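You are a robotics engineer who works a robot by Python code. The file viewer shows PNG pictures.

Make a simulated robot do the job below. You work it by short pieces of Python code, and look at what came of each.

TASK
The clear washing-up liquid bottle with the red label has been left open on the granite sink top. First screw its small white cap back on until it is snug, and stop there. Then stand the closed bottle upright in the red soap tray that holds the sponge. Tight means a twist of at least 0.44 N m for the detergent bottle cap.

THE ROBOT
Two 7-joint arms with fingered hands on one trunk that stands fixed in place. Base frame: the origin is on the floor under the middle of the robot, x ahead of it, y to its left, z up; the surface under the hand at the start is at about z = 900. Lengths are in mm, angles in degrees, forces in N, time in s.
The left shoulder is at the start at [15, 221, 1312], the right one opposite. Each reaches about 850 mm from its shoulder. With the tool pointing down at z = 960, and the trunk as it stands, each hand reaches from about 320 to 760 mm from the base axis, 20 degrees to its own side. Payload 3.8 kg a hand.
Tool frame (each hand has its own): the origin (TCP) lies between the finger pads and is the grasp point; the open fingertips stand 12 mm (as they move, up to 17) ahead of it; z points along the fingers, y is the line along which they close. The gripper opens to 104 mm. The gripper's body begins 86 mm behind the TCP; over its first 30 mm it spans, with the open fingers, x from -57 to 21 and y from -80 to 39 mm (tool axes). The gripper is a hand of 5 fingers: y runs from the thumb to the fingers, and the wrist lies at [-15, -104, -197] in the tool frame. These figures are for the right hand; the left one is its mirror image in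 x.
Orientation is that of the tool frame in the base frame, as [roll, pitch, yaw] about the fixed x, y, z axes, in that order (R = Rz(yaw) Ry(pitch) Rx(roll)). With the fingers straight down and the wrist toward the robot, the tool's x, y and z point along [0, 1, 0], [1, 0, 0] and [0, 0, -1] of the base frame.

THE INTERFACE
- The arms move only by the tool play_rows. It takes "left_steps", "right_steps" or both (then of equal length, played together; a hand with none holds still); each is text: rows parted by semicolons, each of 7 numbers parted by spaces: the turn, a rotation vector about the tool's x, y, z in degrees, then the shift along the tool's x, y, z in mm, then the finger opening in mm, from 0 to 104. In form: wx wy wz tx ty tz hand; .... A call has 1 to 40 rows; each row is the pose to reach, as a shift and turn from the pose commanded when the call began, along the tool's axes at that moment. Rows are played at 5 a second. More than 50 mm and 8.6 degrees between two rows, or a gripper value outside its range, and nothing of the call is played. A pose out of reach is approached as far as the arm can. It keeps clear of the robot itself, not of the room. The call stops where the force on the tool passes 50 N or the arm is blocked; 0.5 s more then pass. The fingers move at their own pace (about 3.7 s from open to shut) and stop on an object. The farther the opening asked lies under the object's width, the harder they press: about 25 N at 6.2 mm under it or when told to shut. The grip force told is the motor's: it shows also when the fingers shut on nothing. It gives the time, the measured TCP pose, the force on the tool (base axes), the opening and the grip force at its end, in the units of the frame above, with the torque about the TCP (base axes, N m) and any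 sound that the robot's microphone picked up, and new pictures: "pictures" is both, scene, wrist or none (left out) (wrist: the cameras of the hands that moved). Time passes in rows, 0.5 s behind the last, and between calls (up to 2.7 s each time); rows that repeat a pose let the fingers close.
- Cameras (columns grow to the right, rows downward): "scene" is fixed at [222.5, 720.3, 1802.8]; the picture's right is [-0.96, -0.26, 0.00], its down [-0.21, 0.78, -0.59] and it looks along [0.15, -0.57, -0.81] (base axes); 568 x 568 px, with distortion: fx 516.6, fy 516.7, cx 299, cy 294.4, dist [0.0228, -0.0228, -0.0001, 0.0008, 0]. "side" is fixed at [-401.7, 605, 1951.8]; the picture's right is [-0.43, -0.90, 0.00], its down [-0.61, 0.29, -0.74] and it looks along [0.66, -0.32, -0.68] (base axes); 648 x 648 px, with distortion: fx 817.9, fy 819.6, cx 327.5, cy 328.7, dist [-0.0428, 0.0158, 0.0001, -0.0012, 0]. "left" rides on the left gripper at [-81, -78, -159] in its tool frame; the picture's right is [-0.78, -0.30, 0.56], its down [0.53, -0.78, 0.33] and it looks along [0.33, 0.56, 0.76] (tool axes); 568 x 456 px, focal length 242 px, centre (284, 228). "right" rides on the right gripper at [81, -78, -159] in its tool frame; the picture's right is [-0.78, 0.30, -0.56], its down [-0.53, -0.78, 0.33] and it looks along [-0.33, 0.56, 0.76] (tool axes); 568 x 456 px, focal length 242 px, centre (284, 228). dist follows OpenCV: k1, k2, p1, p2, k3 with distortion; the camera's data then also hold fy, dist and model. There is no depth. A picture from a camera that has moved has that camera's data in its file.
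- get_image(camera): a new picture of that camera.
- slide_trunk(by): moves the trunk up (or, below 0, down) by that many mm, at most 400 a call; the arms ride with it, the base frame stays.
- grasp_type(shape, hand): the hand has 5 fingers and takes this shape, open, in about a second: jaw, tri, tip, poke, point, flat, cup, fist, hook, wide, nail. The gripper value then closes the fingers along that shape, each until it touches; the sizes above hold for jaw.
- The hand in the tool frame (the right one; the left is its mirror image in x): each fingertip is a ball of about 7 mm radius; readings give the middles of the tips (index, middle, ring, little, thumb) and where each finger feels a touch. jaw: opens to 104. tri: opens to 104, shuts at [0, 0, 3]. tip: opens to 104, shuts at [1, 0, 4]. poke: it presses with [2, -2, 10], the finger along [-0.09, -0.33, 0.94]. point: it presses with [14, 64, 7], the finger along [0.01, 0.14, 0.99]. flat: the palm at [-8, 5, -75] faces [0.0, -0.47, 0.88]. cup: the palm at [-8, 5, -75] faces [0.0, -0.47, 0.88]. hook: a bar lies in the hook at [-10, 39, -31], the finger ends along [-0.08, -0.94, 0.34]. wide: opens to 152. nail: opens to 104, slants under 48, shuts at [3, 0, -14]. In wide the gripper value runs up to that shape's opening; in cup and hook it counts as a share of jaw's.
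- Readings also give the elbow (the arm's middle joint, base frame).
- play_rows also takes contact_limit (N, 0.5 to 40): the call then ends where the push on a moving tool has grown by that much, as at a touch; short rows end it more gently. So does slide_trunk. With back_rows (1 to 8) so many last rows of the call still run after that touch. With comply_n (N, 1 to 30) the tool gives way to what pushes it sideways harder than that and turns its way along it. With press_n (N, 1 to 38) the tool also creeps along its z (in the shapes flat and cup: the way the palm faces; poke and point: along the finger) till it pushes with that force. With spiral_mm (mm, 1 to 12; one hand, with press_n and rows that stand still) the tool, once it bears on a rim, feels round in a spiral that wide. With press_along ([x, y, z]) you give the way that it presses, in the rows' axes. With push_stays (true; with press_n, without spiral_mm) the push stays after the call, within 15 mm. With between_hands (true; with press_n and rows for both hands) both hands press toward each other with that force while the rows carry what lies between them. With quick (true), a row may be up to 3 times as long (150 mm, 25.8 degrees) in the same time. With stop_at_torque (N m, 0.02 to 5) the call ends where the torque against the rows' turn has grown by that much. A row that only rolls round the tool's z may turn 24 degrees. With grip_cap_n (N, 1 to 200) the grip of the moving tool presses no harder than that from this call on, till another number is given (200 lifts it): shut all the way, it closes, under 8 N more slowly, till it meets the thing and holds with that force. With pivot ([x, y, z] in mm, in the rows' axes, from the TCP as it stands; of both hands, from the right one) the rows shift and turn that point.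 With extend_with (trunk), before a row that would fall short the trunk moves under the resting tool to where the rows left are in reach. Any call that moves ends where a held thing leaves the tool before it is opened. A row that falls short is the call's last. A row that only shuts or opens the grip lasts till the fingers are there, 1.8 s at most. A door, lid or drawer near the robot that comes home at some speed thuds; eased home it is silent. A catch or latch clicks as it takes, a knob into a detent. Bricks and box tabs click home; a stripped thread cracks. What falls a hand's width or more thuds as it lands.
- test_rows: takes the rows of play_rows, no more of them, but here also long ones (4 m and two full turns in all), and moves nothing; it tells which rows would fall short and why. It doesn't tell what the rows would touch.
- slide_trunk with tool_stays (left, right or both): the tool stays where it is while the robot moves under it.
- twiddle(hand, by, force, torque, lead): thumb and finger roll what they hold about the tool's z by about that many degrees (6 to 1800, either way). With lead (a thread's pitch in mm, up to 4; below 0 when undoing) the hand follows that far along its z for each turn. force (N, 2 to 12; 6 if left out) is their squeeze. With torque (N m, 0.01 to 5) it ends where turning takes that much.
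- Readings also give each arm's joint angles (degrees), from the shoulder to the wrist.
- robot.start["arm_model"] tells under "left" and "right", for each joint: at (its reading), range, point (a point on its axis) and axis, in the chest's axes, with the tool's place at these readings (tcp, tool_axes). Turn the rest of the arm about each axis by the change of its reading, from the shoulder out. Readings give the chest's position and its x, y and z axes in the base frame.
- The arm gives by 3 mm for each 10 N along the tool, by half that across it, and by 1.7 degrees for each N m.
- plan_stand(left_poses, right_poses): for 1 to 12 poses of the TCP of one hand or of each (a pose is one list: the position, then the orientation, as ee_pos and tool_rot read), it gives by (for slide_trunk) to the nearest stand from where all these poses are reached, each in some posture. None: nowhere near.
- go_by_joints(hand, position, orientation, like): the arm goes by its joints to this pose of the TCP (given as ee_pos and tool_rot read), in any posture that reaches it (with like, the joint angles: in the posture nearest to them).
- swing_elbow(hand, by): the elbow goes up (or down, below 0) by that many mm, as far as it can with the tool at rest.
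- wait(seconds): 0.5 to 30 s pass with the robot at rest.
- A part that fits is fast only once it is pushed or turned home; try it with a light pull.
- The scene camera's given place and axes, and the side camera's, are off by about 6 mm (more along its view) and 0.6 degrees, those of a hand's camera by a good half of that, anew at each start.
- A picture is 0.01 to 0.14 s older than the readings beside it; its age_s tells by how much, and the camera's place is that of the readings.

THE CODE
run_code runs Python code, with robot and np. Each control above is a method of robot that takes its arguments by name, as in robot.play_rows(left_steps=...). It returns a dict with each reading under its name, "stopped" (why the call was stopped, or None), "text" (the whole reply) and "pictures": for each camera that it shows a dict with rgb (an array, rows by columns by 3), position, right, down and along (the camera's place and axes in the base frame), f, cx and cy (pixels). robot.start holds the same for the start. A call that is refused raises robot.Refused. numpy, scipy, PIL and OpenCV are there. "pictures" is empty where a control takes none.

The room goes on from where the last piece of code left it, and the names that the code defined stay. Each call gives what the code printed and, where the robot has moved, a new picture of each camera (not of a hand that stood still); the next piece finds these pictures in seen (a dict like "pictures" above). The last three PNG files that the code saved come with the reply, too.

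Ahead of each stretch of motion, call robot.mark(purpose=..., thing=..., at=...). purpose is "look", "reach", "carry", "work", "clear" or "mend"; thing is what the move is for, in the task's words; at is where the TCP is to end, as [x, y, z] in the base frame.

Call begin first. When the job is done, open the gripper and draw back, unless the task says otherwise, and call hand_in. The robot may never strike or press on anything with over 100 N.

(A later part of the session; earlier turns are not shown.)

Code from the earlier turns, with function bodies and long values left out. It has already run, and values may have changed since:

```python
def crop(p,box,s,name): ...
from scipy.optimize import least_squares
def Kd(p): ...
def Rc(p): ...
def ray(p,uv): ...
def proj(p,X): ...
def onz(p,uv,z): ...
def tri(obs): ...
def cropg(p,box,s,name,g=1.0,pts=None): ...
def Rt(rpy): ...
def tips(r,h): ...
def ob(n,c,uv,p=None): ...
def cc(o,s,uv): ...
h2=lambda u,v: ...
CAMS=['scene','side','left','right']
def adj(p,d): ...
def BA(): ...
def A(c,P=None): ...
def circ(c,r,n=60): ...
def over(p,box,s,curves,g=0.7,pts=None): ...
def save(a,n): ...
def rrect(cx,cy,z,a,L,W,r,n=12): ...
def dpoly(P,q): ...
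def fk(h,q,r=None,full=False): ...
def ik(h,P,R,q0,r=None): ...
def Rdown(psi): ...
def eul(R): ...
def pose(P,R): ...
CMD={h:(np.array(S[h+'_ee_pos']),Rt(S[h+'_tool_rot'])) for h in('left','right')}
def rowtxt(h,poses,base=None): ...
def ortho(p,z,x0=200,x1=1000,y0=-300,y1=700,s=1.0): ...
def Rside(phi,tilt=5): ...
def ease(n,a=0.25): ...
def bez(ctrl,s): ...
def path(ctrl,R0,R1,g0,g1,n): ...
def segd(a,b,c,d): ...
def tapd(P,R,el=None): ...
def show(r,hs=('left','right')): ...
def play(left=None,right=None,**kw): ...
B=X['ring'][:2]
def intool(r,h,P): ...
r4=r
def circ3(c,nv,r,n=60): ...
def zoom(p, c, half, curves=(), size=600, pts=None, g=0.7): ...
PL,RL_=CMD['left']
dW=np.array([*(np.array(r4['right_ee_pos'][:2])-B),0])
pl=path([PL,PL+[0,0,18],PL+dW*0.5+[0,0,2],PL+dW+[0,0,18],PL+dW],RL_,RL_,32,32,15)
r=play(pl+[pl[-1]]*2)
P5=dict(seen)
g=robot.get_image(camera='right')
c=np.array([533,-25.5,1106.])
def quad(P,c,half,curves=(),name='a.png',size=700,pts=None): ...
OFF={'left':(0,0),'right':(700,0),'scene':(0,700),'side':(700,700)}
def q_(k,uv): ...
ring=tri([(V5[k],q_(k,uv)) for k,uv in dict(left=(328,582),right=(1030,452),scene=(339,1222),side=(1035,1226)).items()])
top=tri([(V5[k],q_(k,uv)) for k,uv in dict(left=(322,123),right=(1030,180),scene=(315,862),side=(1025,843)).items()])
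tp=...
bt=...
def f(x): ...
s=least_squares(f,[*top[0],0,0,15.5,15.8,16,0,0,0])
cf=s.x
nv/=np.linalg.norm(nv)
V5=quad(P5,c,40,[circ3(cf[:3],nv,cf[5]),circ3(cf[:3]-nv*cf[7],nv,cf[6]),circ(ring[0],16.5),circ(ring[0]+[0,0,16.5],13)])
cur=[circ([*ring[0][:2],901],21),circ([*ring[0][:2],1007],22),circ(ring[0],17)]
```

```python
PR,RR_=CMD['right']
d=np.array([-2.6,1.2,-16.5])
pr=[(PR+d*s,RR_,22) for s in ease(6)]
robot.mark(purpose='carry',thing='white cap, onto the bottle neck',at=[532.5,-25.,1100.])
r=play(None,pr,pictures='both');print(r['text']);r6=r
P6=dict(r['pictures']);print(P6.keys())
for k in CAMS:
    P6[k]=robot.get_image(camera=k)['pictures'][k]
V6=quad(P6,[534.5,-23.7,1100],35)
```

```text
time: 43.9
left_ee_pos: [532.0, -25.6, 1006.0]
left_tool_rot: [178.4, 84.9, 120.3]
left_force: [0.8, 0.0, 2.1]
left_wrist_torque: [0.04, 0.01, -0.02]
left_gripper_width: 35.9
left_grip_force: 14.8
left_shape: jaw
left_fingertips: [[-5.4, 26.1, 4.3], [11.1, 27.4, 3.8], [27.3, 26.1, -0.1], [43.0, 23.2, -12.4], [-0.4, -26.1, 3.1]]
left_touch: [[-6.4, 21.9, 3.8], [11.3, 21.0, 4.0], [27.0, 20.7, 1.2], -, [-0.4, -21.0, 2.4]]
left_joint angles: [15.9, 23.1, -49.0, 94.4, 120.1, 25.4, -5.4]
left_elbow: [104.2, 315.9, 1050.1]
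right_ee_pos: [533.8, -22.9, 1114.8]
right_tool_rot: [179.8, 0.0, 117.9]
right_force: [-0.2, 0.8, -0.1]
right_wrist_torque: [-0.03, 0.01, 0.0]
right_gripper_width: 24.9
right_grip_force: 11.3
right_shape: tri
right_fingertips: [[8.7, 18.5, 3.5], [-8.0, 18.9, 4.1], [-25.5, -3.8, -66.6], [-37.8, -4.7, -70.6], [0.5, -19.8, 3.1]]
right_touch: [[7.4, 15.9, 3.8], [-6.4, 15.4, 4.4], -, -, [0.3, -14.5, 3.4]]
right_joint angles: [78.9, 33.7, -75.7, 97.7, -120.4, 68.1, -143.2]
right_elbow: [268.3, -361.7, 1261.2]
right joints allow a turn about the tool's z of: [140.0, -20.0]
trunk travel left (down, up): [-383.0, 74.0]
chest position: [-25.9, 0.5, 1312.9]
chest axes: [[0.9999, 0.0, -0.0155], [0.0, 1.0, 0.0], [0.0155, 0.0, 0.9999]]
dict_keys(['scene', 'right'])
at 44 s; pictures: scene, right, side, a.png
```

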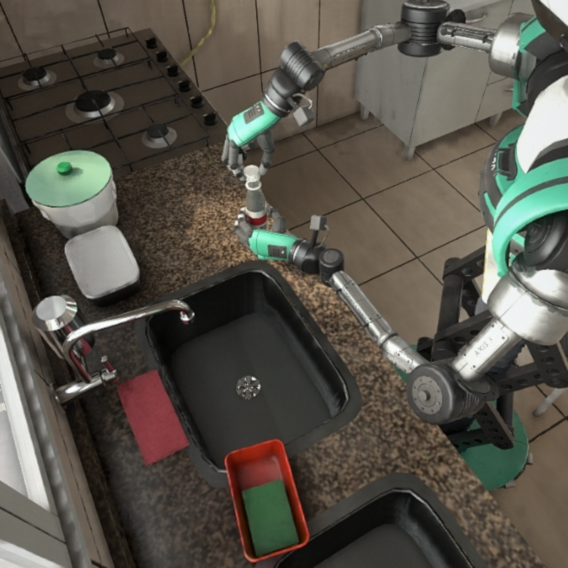

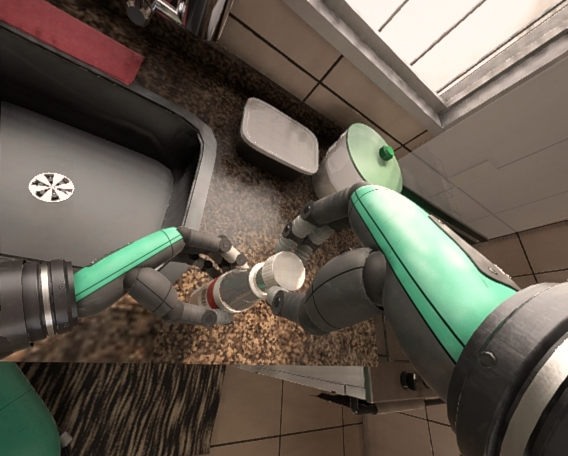

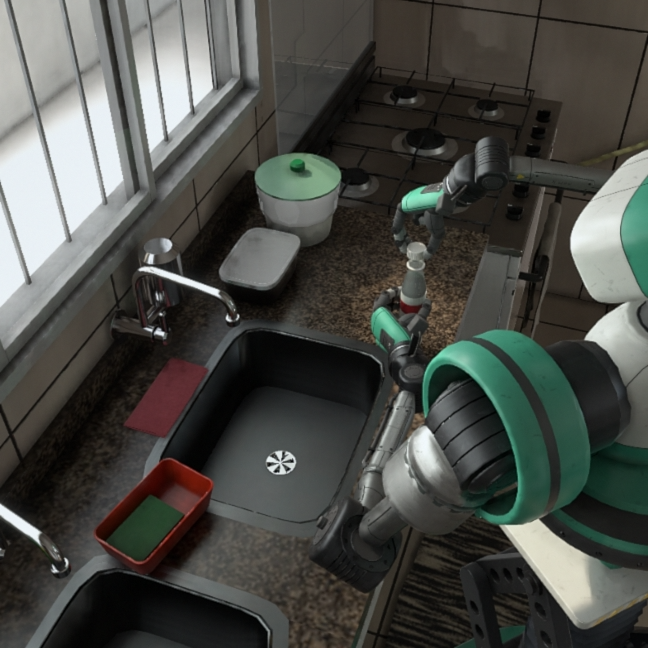

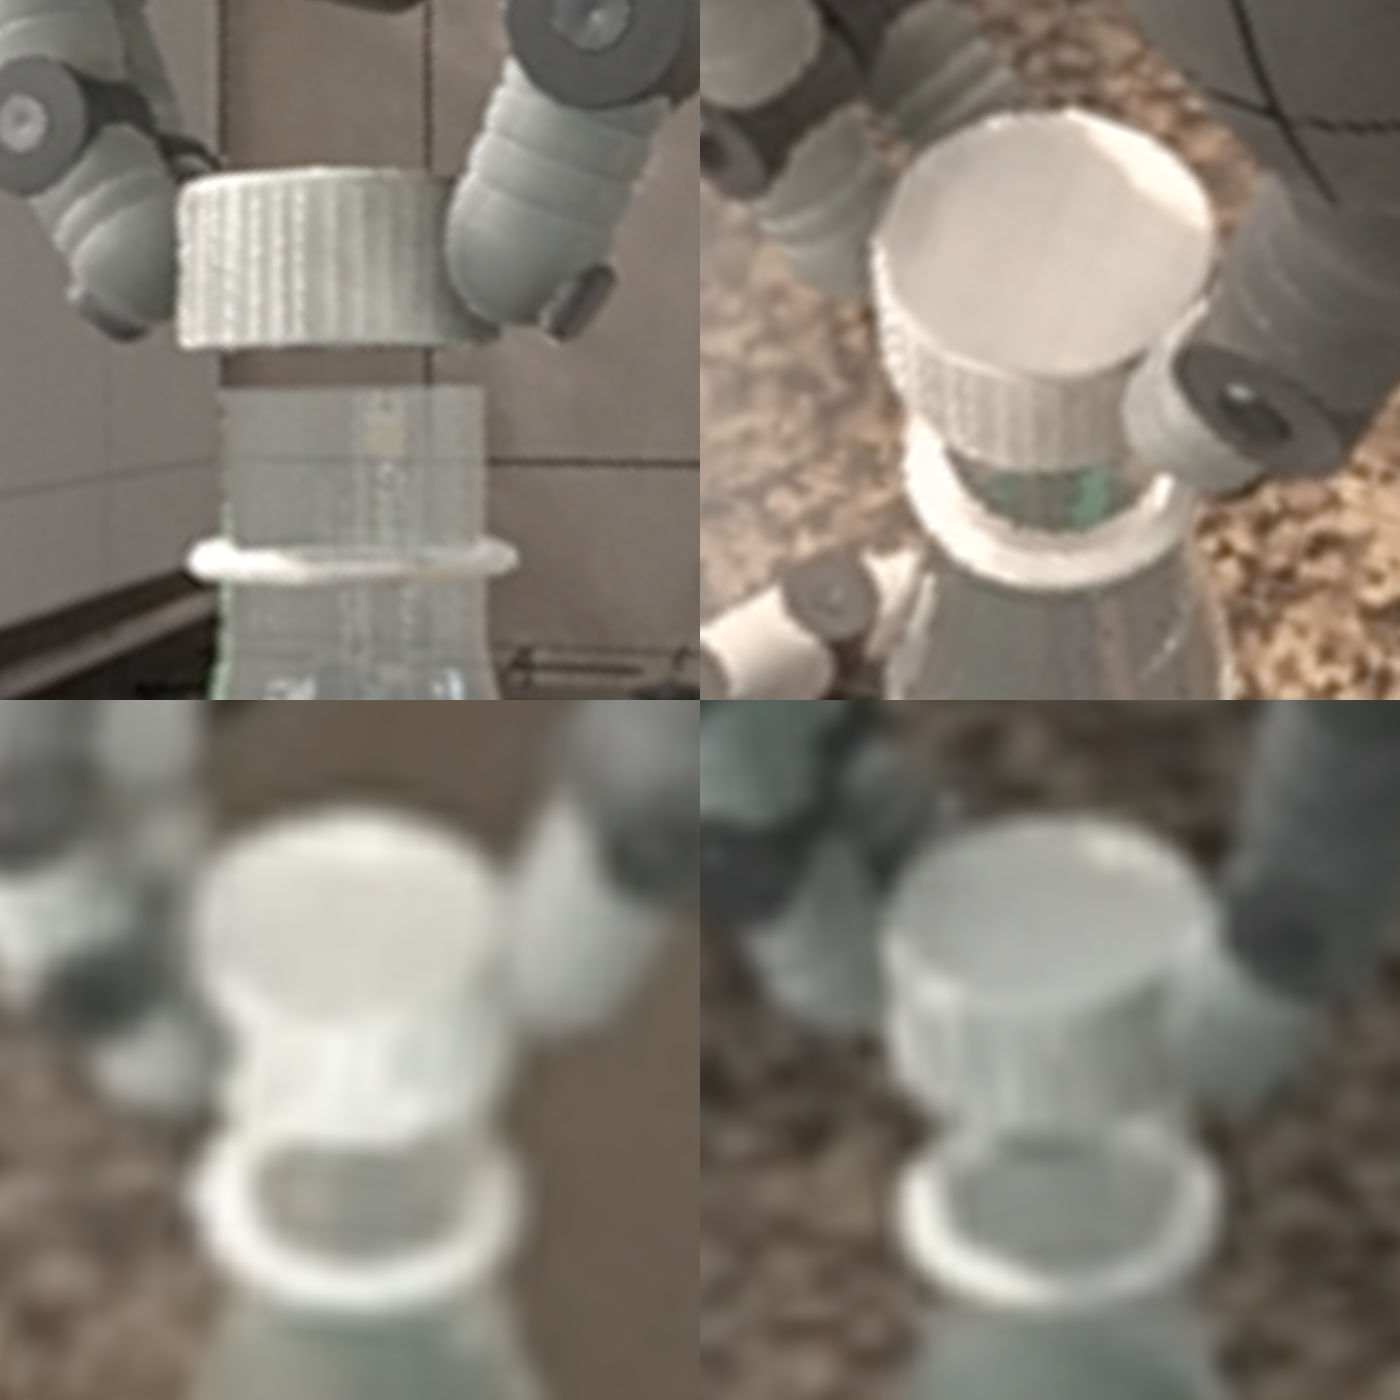

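```python
Aa=np.array([V6[k]['right'][:2] for k in('left','right','scene','side')]);e=np.linalg.lstsq(Aa,np.array([-1.3,-0.5,-0.5,-1.1]),rcond=None)[0];print(Aa,e)
PR,RR_=CMD['right']
pr=[(PR+np.array([*(-e*min(1,(i+1)/1)),-z]),RR_,22) for i,z in enumerate([1,2.5,4,5.5,7,8.5,10,11.5,13,14.5,16,17.5,19])]
r=play(None,pr,contact_limit=3.5);print(r['text']);r7=r
def allpics(): return {k:robot.get_image(camera=k)['pictures'][k] for k in CAMS}
P7=allpics();V7=quad(P7,[534.5,-23.7,1095],35)
```

```text
[[-0.5  -0.87]
 [-0.32 -0.95]
 [-0.92 -0.38]
 [-0.56 -0.83]] [0.36 0.87]
time: 49.9
left_ee_pos: [531.9, -25.7, 1005.9]
left_tool_rot: [179.4, 84.8, 121.4]
left_force: [0.3, -1.4, 0.1]
left_wrist_torque: [0.01, -0.01, 0.01]
left_gripper_width: 36.3
left_grip_force: 20.1
left_shape: jaw
left_fingertips: [[-5.8, 26.2, 3.9], [9.4, 27.4, 3.8], [28.3, 26.7, -0.7], [43.0, 23.2, -12.4], [-0.4, -26.1, 3.1]]
left_touch: [[-5.3, 22.7, 2.6], [10.2, 22.2, 3.8], [27.9, 20.5, 0.6], -, [-0.3, -21.2, 3.1]]
left_joint angles: [15.9, 23.0, -49.1, 94.4, 120.2, 25.5, -5.5]
left_elbow: [104.2, 315.9, 1050.1]
right_ee_pos: [532.2, -24.4, 1100.3]
right_tool_rot: [179.8, 0.0, 117.8]
right_force: [0.4, -0.4, 1.4]
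right_wrist_torque: [-0.01, -0.04, -0.07]
right_gripper_width: 25.3
right_grip_force: 14.0
right_shape: tri
right_fingertips: [[8.7, 18.5, 3.5], [-8.0, 18.9, 4.1], [-25.5, -3.8, -66.6], [-37.8, -4.7, -70.6], [0.2, -19.0, 3.5]]
right_touch: [[7.1, 15.3, 4.3], [-7.4, 15.3, 4.0], -, -, [0.1, -13.6, 2.0]]
right_joint angles: [77.7, 34.1, -76.5, 98.1, -121.8, 66.7, -142.7]
right_elbow: [266.3, -359.9, 1262.4]
right joints allow a turn about the tool's z of: [140.0, -20.0]
trunk travel left (down, up): [-383.0, 73.0]
chest position: [-26.0, 0.5, 1312.9]
chest axes: [[0.9999, 0.0, -0.0155], [0.0, 1.0, 0.0], [0.0155, 0.0, 0.9999]]
stopped in row 13 (right hand): the force on the tool changed by as much as was asked; the commanded pose now lies on the row's line, as far along as the tool got
at 50 s; pictures: scene, right, side, a.png
```

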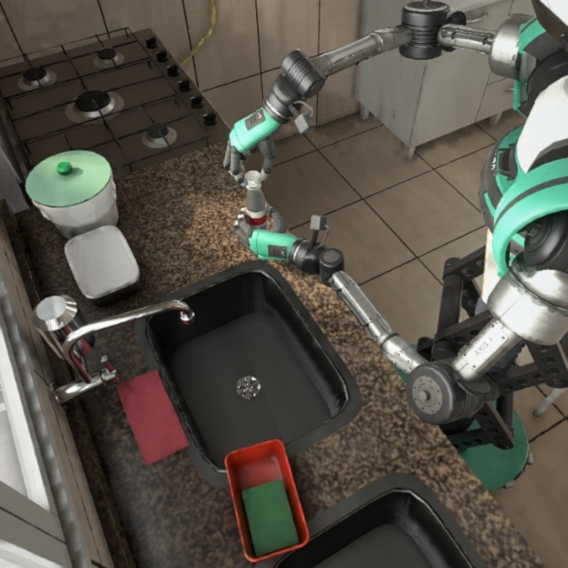

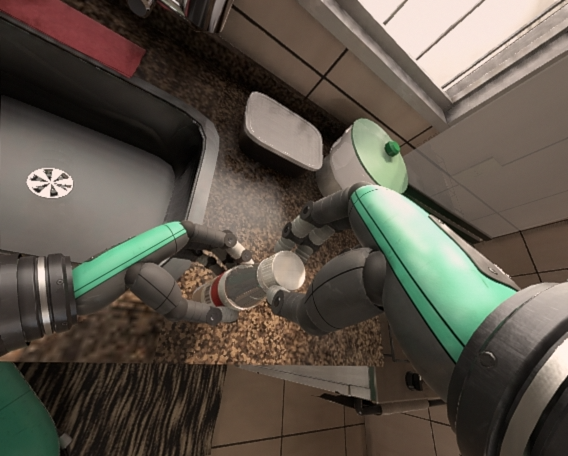

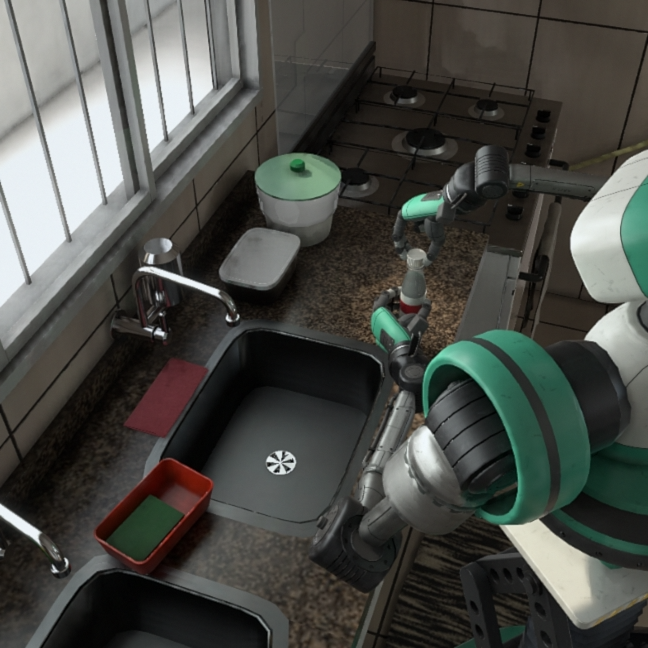

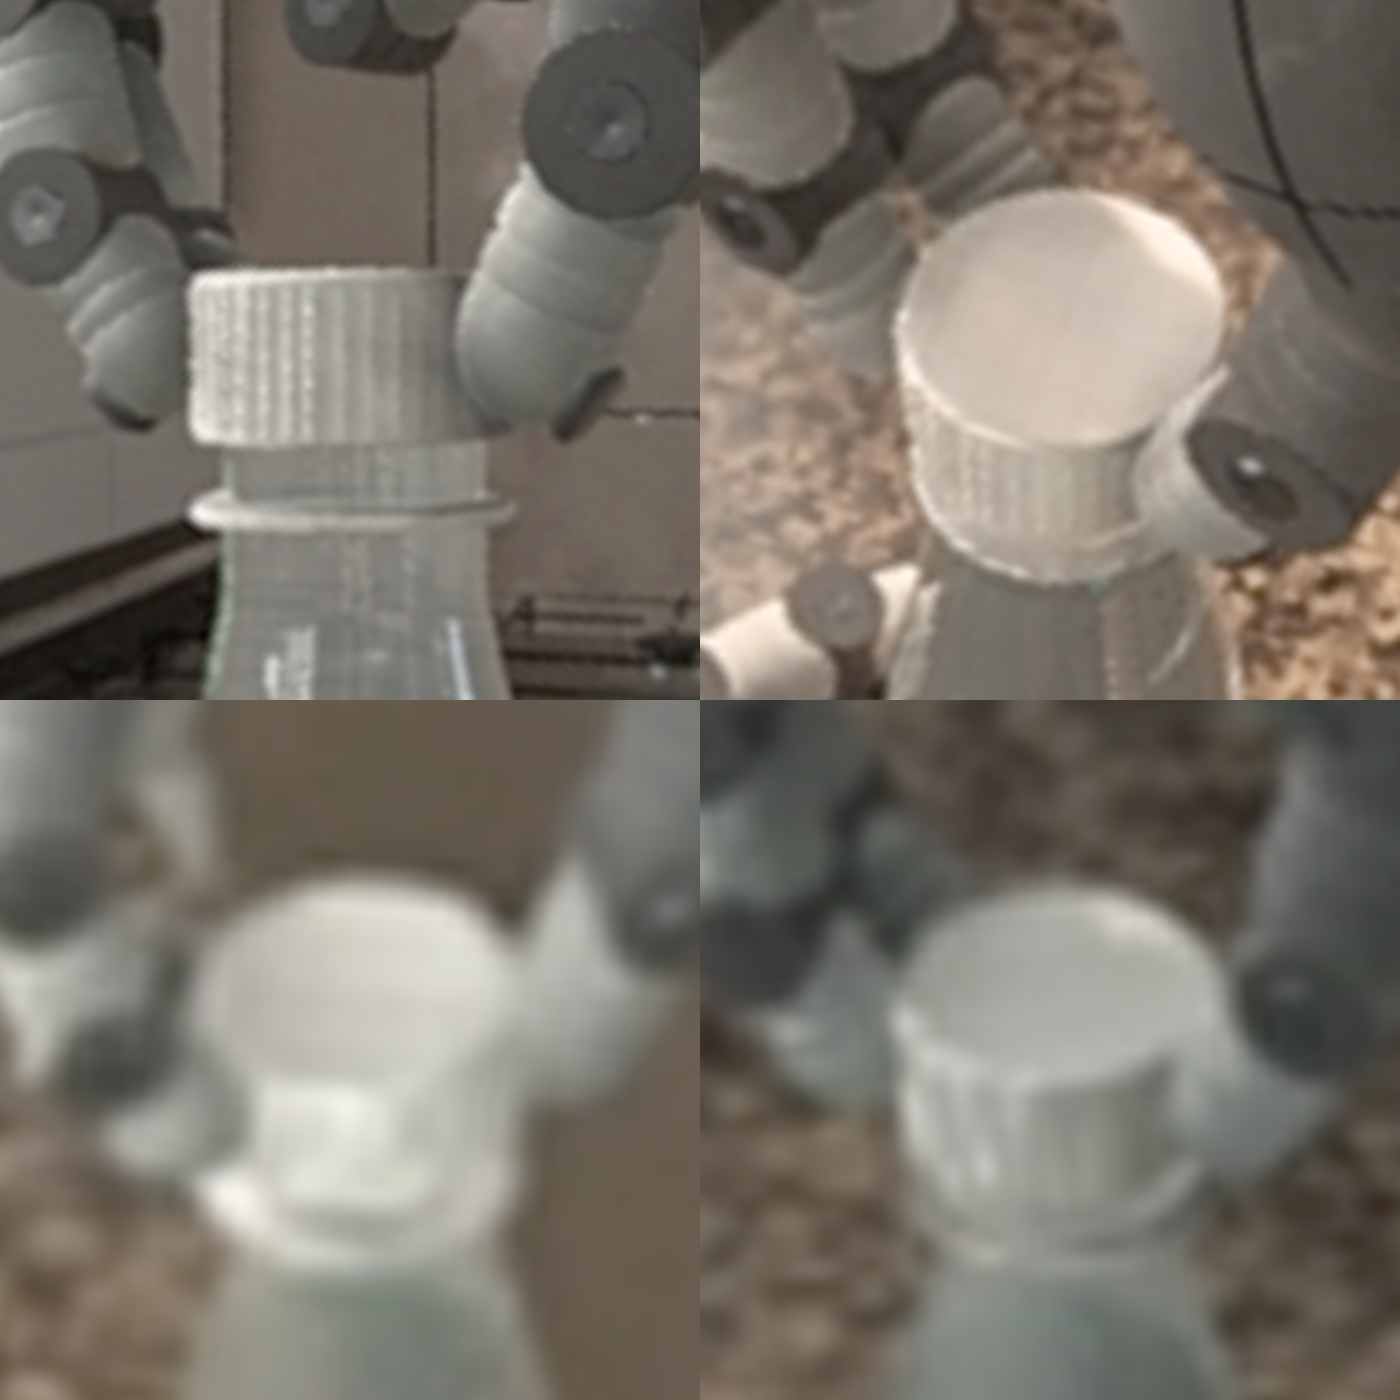

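```python
def turnrows(angs,g,dz=0): return '; '.join('0 0 %.2f 0 0 %.2f %g'%(a,dz*a/angs[-1],g) for a in angs)
robot.mark(purpose='work',thing='white cap, screwed on clockwise',at=[532.5,-24.,1099.])
angs=130*ease(18,0.15)
r=robot.play_rows(right_steps=turnrows(angs,22),press_n=4,stop_at_torque=0.5,pivot=[0,0.9,0]);print(r['text']);r8=r
P8=allpics();V8=quad(P8,[534.5,-23.7,1095],35)
```

```text
time: 54.1
left_ee_pos: [531.9, -25.4, 1005.8]
left_tool_rot: [178.5, 84.8, 120.4]
left_force: [0.3, -0.8, 1.3]
left_wrist_torque: [0.04, -0.02, 0.0]
left_gripper_width: 36.7
left_grip_force: 17.6
left_shape: jaw
left_fingertips: [[-5.5, 26.3, 3.5], [10.6, 27.1, 3.8], [26.4, 26.2, 1.2], [43.0, 23.2, -12.4], [-0.4, -26.1, 3.1]]
left_touch: [[-6.0, 21.8, 3.4], [11.3, 22.2, 3.7], [26.6, 20.9, 0.9], -, [-0.1, -21.6, 3.3]]
left_joint angles: [15.9, 23.1, -49.1, 94.4, 120.1, 25.4, -5.4]
left_elbow: [104.2, 315.9, 1050.1]
right_ee_pos: [533.7, -23.5, 1098.2]
right_tool_rot: [180.0, -0.2, -12.3]
right_force: [0.3, 0.3, 3.5]
right_wrist_torque: [-0.05, 0.0, 0.03]
right_gripper_width: 23.8
right_grip_force: 8.7
right_shape: tri
right_fingertips: [[8.7, 18.5, 3.5], [-8.9, 19.2, 4.2], [-25.5, -3.8, -66.6], [-37.8, -4.7, -70.6], [0.3, -20.1, 2.3]]
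right_touch: [[6.8, 15.3, 3.3], [-6.9, 14.9, 3.3], -, -, [0.1, -15.3, 2.4]]
right_joint angles: [93.2, -11.0, -100.9, 36.4, -99.8, 116.5, -34.9]
right_elbow: [295.3, -136.6, 1317.7]
right joints allow a turn about the tool's z of: [10.0, -150.0]
trunk travel left (down, up): [-383.0, 73.0]
chest position: [-25.4, 0.5, 1313.4]
chest axes: [[0.9999, 0.0, -0.0153], [0.0, 1.0, -0.0001], [0.0153, 0.0001, 0.9999]]
at 54 s; pictures: scene, right, side, a.png
```

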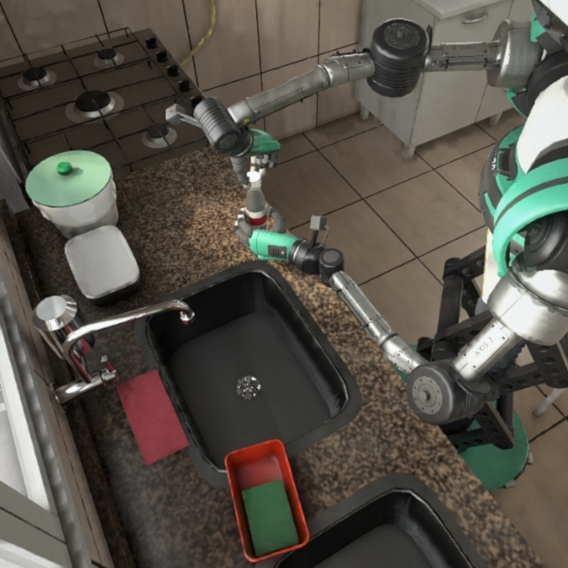

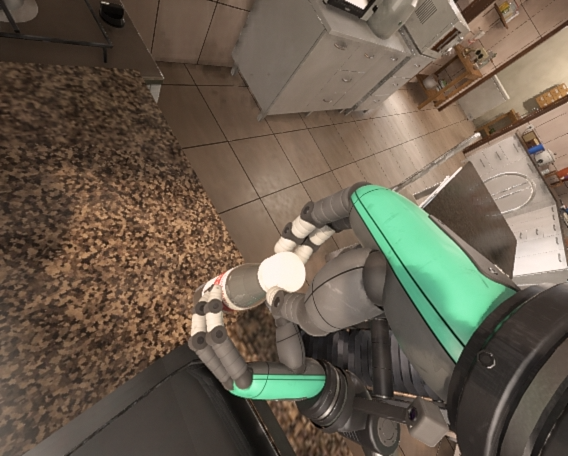

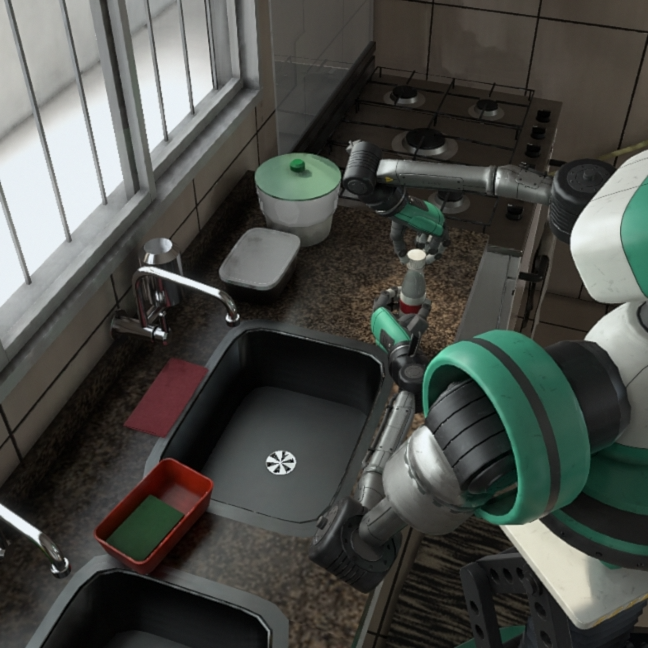

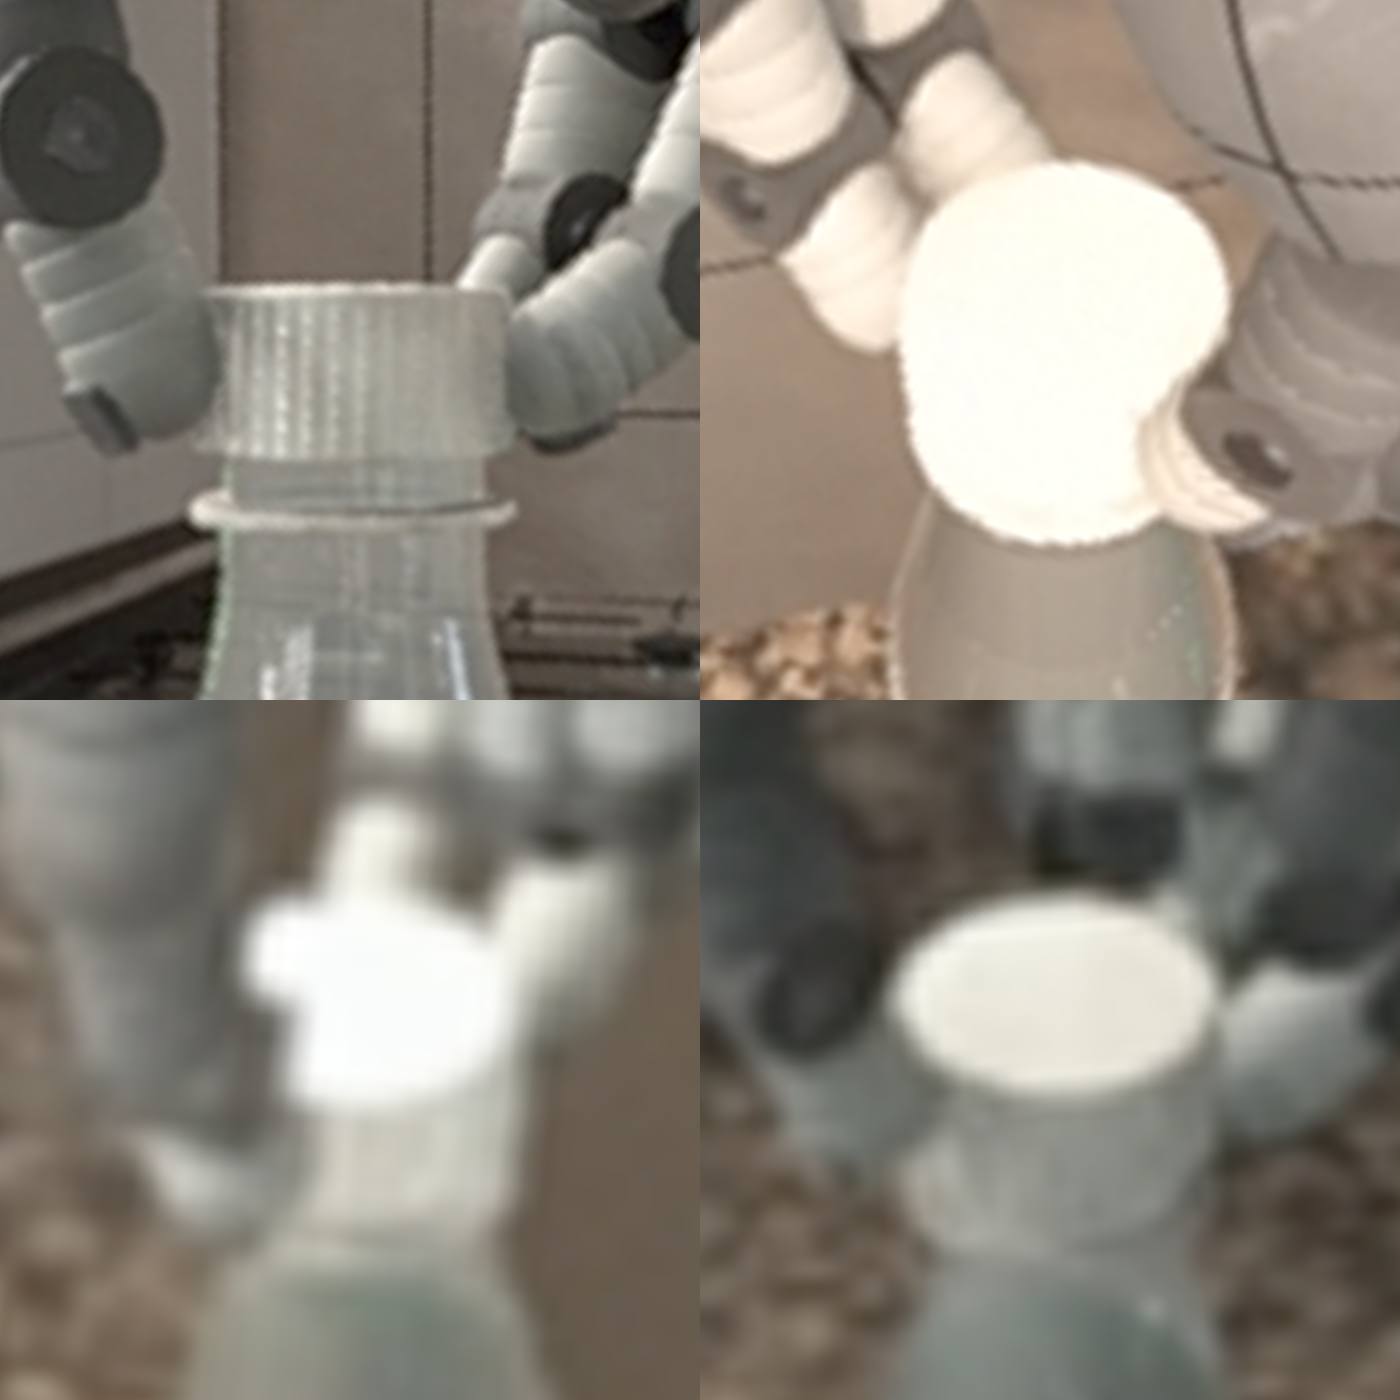

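```python
def regrip(back,dz=-0.8,gl=None,gr=16):
    a=-back*ease(10,0.25)
    rows=['0 0 0 0 0 0 42']+['0 0 %.2f 0 0 %.2f 42'%(x,dz*x/a[-1]) for x in a]
    rows+=['0 0 %.2f 0 0 %.2f %g'%(a[-1],dz,gr)]*3
    kw={}
    if gl is not None: kw['left_steps']='; '.join(['0 0 0 0 0 0 %g'%gl]*len(rows))
    return robot.play_rows(right_steps='; '.join(rows),pivot=[0,0.9,0],**kw)
r=regrip(135,gl=26);show(r)
assert r['stopped'] is None and r['right_grip_force']>12 and np.linalg.norm(r['right_force'])<8
angs=135*ease(24,0.12)
r=robot.play_rows(right_steps=turnrows(angs,16),press_n=3,stop_at_torque=0.35,pivot=[0,0.9,0]);print(r['text']);r9=r
P9=allpics();V9=quad(P9,[534.5,-23.7,1095],35)
```

```text
t 62.0 stopped None
left [532.0, -25.7, 1005.6] [176.9, 84.7, 119.0] F [-1.3, -1.2, 0.3] T [0.08, -0.08, -0.02] w 35.1 g 25.6
   q [15.9, 23.0, -49.0, 94.3, 120.0, 25.5, -5.4] tips [[-5.5, 26.3, 3.5], [9.9, 27.5, 4.3], [26.9, 26.2, 0.0], [43.0, 23.2, -12.4], [-0.4, -25.5, 2.8]] {'left_touch': [[-5.2, 22.3, 3.4], [10.0, 22.2, 3.9], [26.7, 20.5, 1.5], None, [0.1, -21.3, 2.5]]}
right [532.8, -24.3, 1098.4] [179.7, 0.2, 122.8] F [0.5, 0.9, 0.7] T [0.07, 0.0, -0.01] w 20.8 g 22.5
   q [100.9, 34.4, -105.1, 97.0, -105.4, 48.2, -141.5] tips [[10.2, 17.6, 3.9], [-9.1, 18.2, 3.2], [-24.8, -7.5, -64.0], [-35.8, -7.0, -68.1], [0.1, -18.9, 1.5]] {'right_touch': [[8.4, 14.2, 3.7], [-6.6, 13.8, 3.4], None, None, [0.0, -15.1, 2.2]]}
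time: 67.3
left_ee_pos: [531.6, -25.5, 1005.8]
left_tool_rot: [178.4, 85.1, 120.0]
left_force: [-0.8, 0.0, 0.0]
left_wrist_torque: [0.0, -0.04, -0.25]
left_gripper_width: 35.1
left_grip_force: 25.1
left_shape: jaw
left_fingertips: [[-5.5, 26.3, 3.5], [9.9, 27.5, 4.3], [26.7, 28.1, 0.9], [42.5, 23.2, -12.1], [-0.4, -25.5, 2.8]]
left_touch: [[-6.8, 22.0, 3.5], [10.5, 22.8, 4.4], [26.4, 22.0, 0.9], -, [0.2, -20.3, 3.1]]
left_joint angles: [15.9, 23.2, -49.0, 94.3, 119.9, 24.9, -5.1]
left_elbow: [105.5, 317.2, 1050.5]
right_ee_pos: [533.5, -23.6, 1097.6]
right_tool_rot: [180.0, -0.2, -11.4]
right_force: [1.2, -1.0, 1.9]
right_wrist_torque: [-0.06, -0.02, 0.26]
right_gripper_width: 20.7
right_grip_force: 20.0
right_shape: tri
right_fingertips: [[10.0, 17.3, 3.9], [-9.1, 18.2, 3.2], [-24.8, -3.8, -66.3], [-37.7, -6.0, -70.0], [-3.2, -19.7, 2.1]]
right_touch: [[8.6, 13.2, 3.6], [-7.2, 13.3, 2.8], -, -, [-2.0, -14.4, 2.9]]
right_joint angles: [93.0, -10.4, -100.7, 37.7, -100.3, 116.2, -35.0]
right_elbow: [295.0, -139.8, 1315.9]
right joints allow a turn about the tool's z of: [10.0, -150.0]
trunk travel left (down, up): [-383.0, 73.0]
chest position: [-25.2, 0.4, 1313.6]
chest axes: [[0.9999, 0.0, -0.0154], [0.0, 1.0, 0.0], [0.0154, 0.0, 0.9999]]
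at 67 s; pictures: scene, right, side, a.png
```

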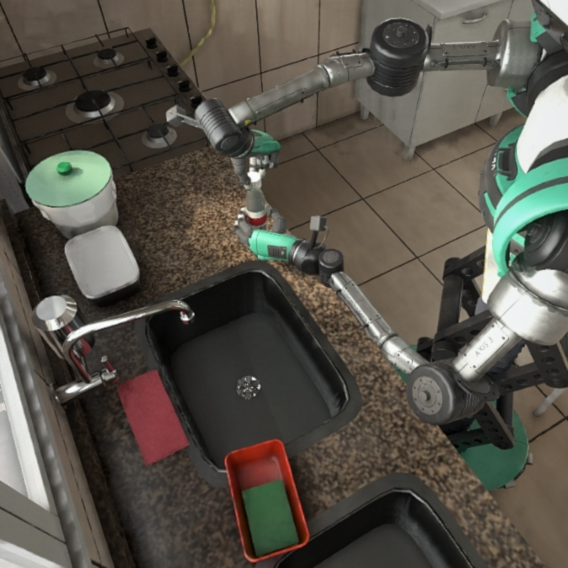

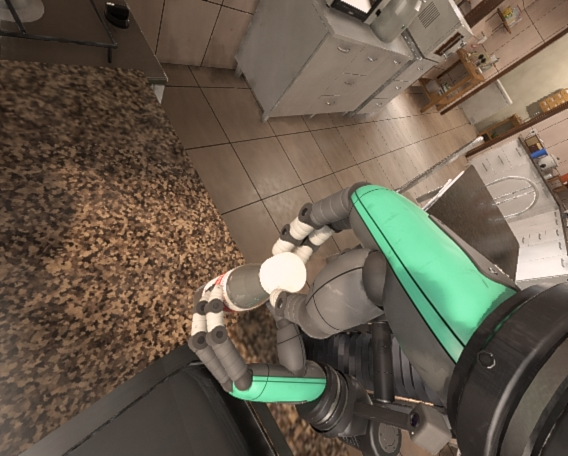

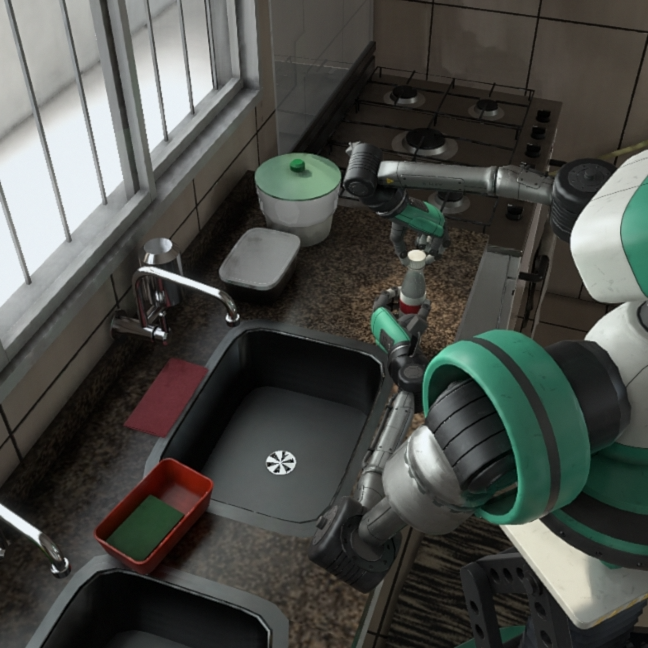

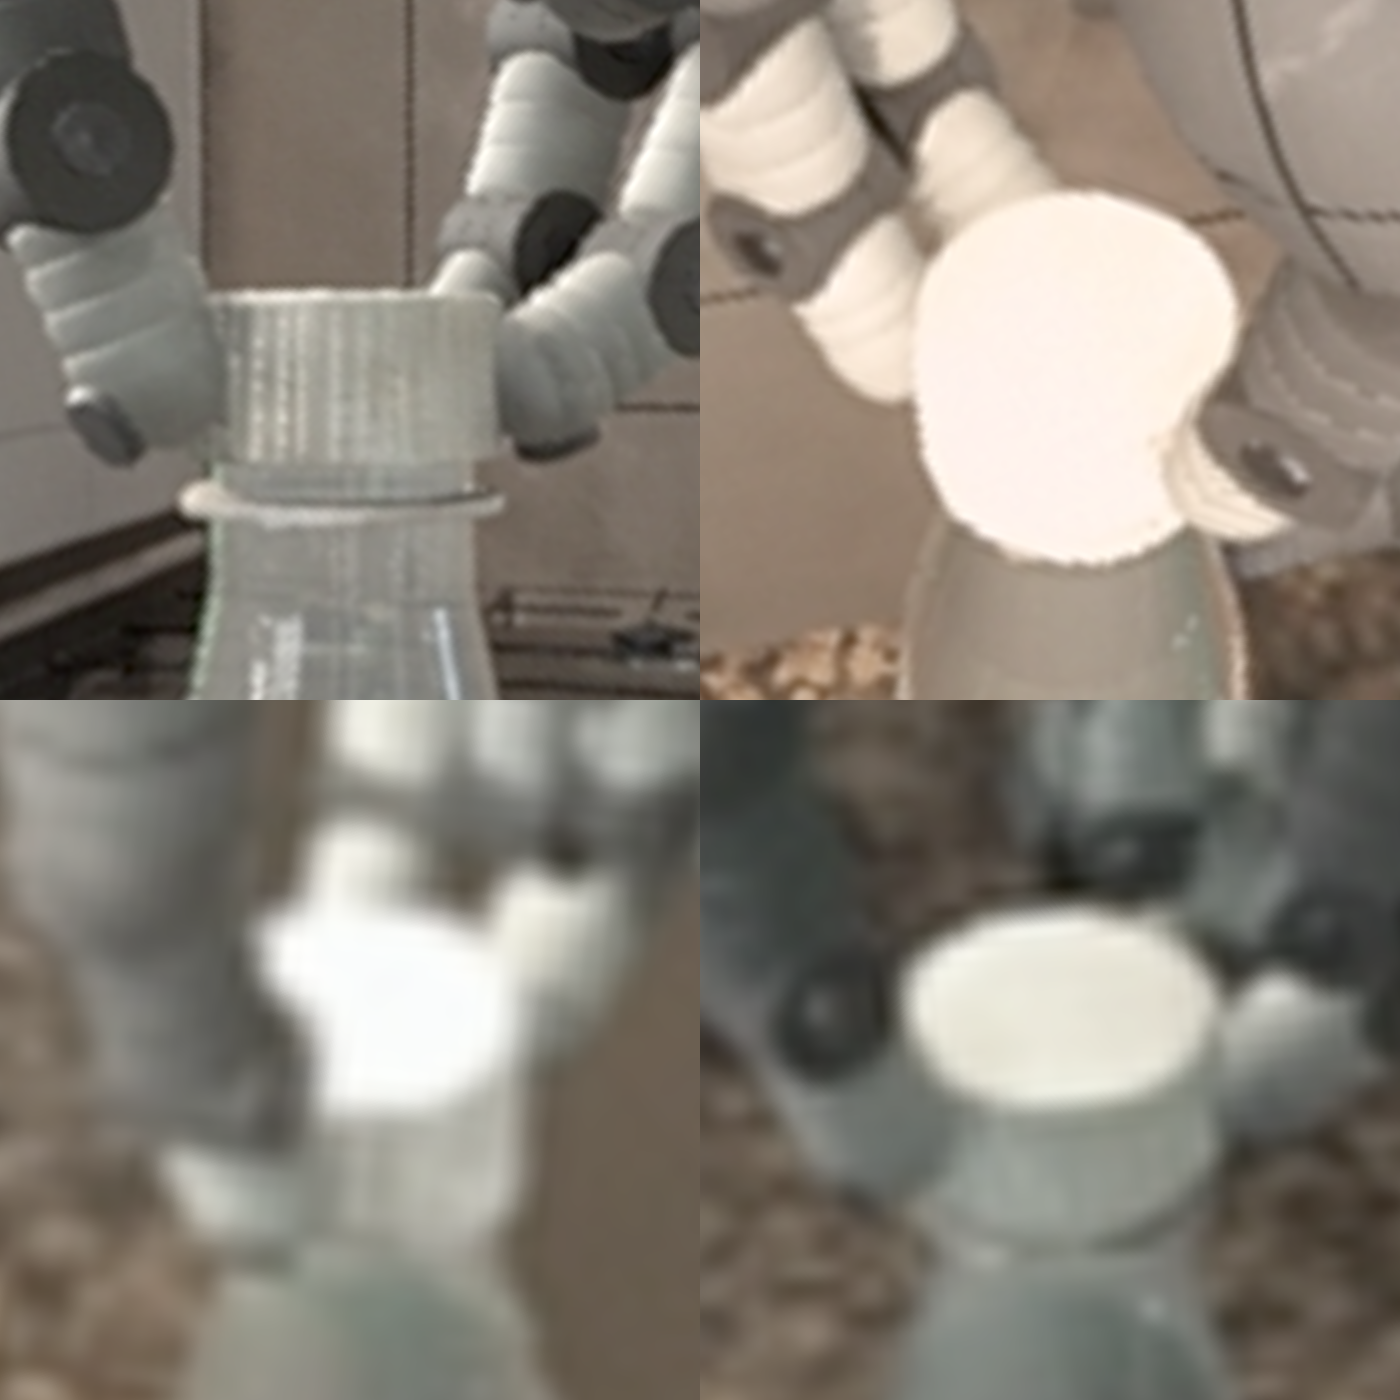

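```python
r=regrip(90,dz=-0.4,gr=10);show(r)
assert r['stopped'] is None and r['right_grip_force']>12 and np.linalg.norm(r['right_force'])<8
t0=r['right_wrist_torque'][2]
angs=np.arange(1,31)*2.0
r=robot.play_rows(right_steps=turnrows(angs,10),press_n=3,stop_at_torque=0.52,pivot=[0,0.9,0]);print(r['text']);r10=r
P10=allpics();V10=quad(P10,[534.5,-23.7,1095],35)
```

```text
t 75.5 stopped None
left [532.1, -25.9, 1005.8] [177.9, 84.8, 119.7] F [-1.4, -1.3, 0.6] T [0.06, -0.07, 0.0] w 35.1 g 24.9
   q [15.8, 23.0, -49.0, 94.3, 119.8, 25.3, -5.3] tips [[-5.5, 26.3, 3.5], [9.9, 27.5, 4.3], [26.3, 26.6, 0.5], [43.6, 23.5, -11.8], [-1.1, -25.7, 3.3]] {'left_touch': [[-6.2, 21.5, 3.1], [10.2, 21.9, 3.7], [27.9, 21.2, 0.6], None, [-0.9, -21.2, 2.4]]}
right [533.5, -24.9, 1096.3] [-179.9, -0.2, 77.8] F [1.4, 1.0, 0.1] T [0.03, 0.0, -0.01] w 19.7 g 24.7
   q [101.6, 23.3, -105.4, 95.8, -119.2, 75.8, -88.7] tips [[8.1, 18.1, 4.0], [-8.0, 16.4, 4.5], [-25.5, -6.2, -65.2], [-37.7, -6.0, -70.0], [-0.3, -20.4, 2.3]] {'right_touch': [[6.7, 14.5, 4.6], [-7.2, 13.4, 3.9], None, None, [0.2, -14.5, 2.6]]}
time: 80.5
left_ee_pos: [532.2, -26.0, 1004.3]
left_tool_rot: [177.2, 84.9, 117.5]
left_force: [-0.6, 0.1, -2.9]
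left_wrist_torque: [-0.04, -0.06, -0.47]
left_gripper_width: 35.4
left_grip_force: 24.9
left_shape: jaw
left_fingertips: [[-5.5, 26.3, 3.5], [10.5, 26.5, 4.1], [26.5, 27.3, 1.3], [43.2, 24.6, -11.9], [0.3, -25.0, 2.0]]
left_touch: [[-5.6, 22.5, 4.4], [11.4, 22.1, 3.4], [26.8, 22.7, 0.1], [43.2, 18.9, -9.1], [-0.1, -19.3, 1.8]]
left_joint angles: [16.1, 23.7, -48.9, 94.2, 119.5, 23.3, -4.4]
left_elbow: [103.8, 316.6, 1052.0]
right_ee_pos: [533.4, -24.7, 1095.4]
right_tool_rot: [180.0, 0.2, 51.3]
right_force: [0.6, -0.6, 2.0]
right_wrist_torque: [0.01, -0.03, 0.49]
right_gripper_width: 18.6
right_grip_force: 24.7
right_shape: tri
right_fingertips: [[9.4, 17.2, 4.0], [-9.0, 17.3, 3.5], [-24.6, -4.6, -64.7], [-37.4, -5.9, -71.3], [-1.7, -19.9, 2.4]]
right_touch: [[6.8, 15.1, 3.8], [-8.4, 14.0, 3.7], -, -, [-0.8, -14.5, 3.2]]
right_joint angles: [100.1, 13.6, -104.5, 85.4, -114.9, 91.7, -68.5]
right_elbow: [303.0, -262.8, 1354.5]
right joints allow a turn about the tool's z of: [70.0, -80.0]
trunk travel left (down, up): [-384.0, 73.0]
chest position: [-25.8, -1.1, 1313.6]
chest axes: [[0.9999, 0.0, -0.0156], [0.0, 1.0, 0.0001], [0.0156, -0.0001, 0.9999]]
stopped in row 15 (right hand): the torque grew by the amount asked; the commanded pose is now the measured one
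at 81 s; pictures: scene, right, side, a.png
```

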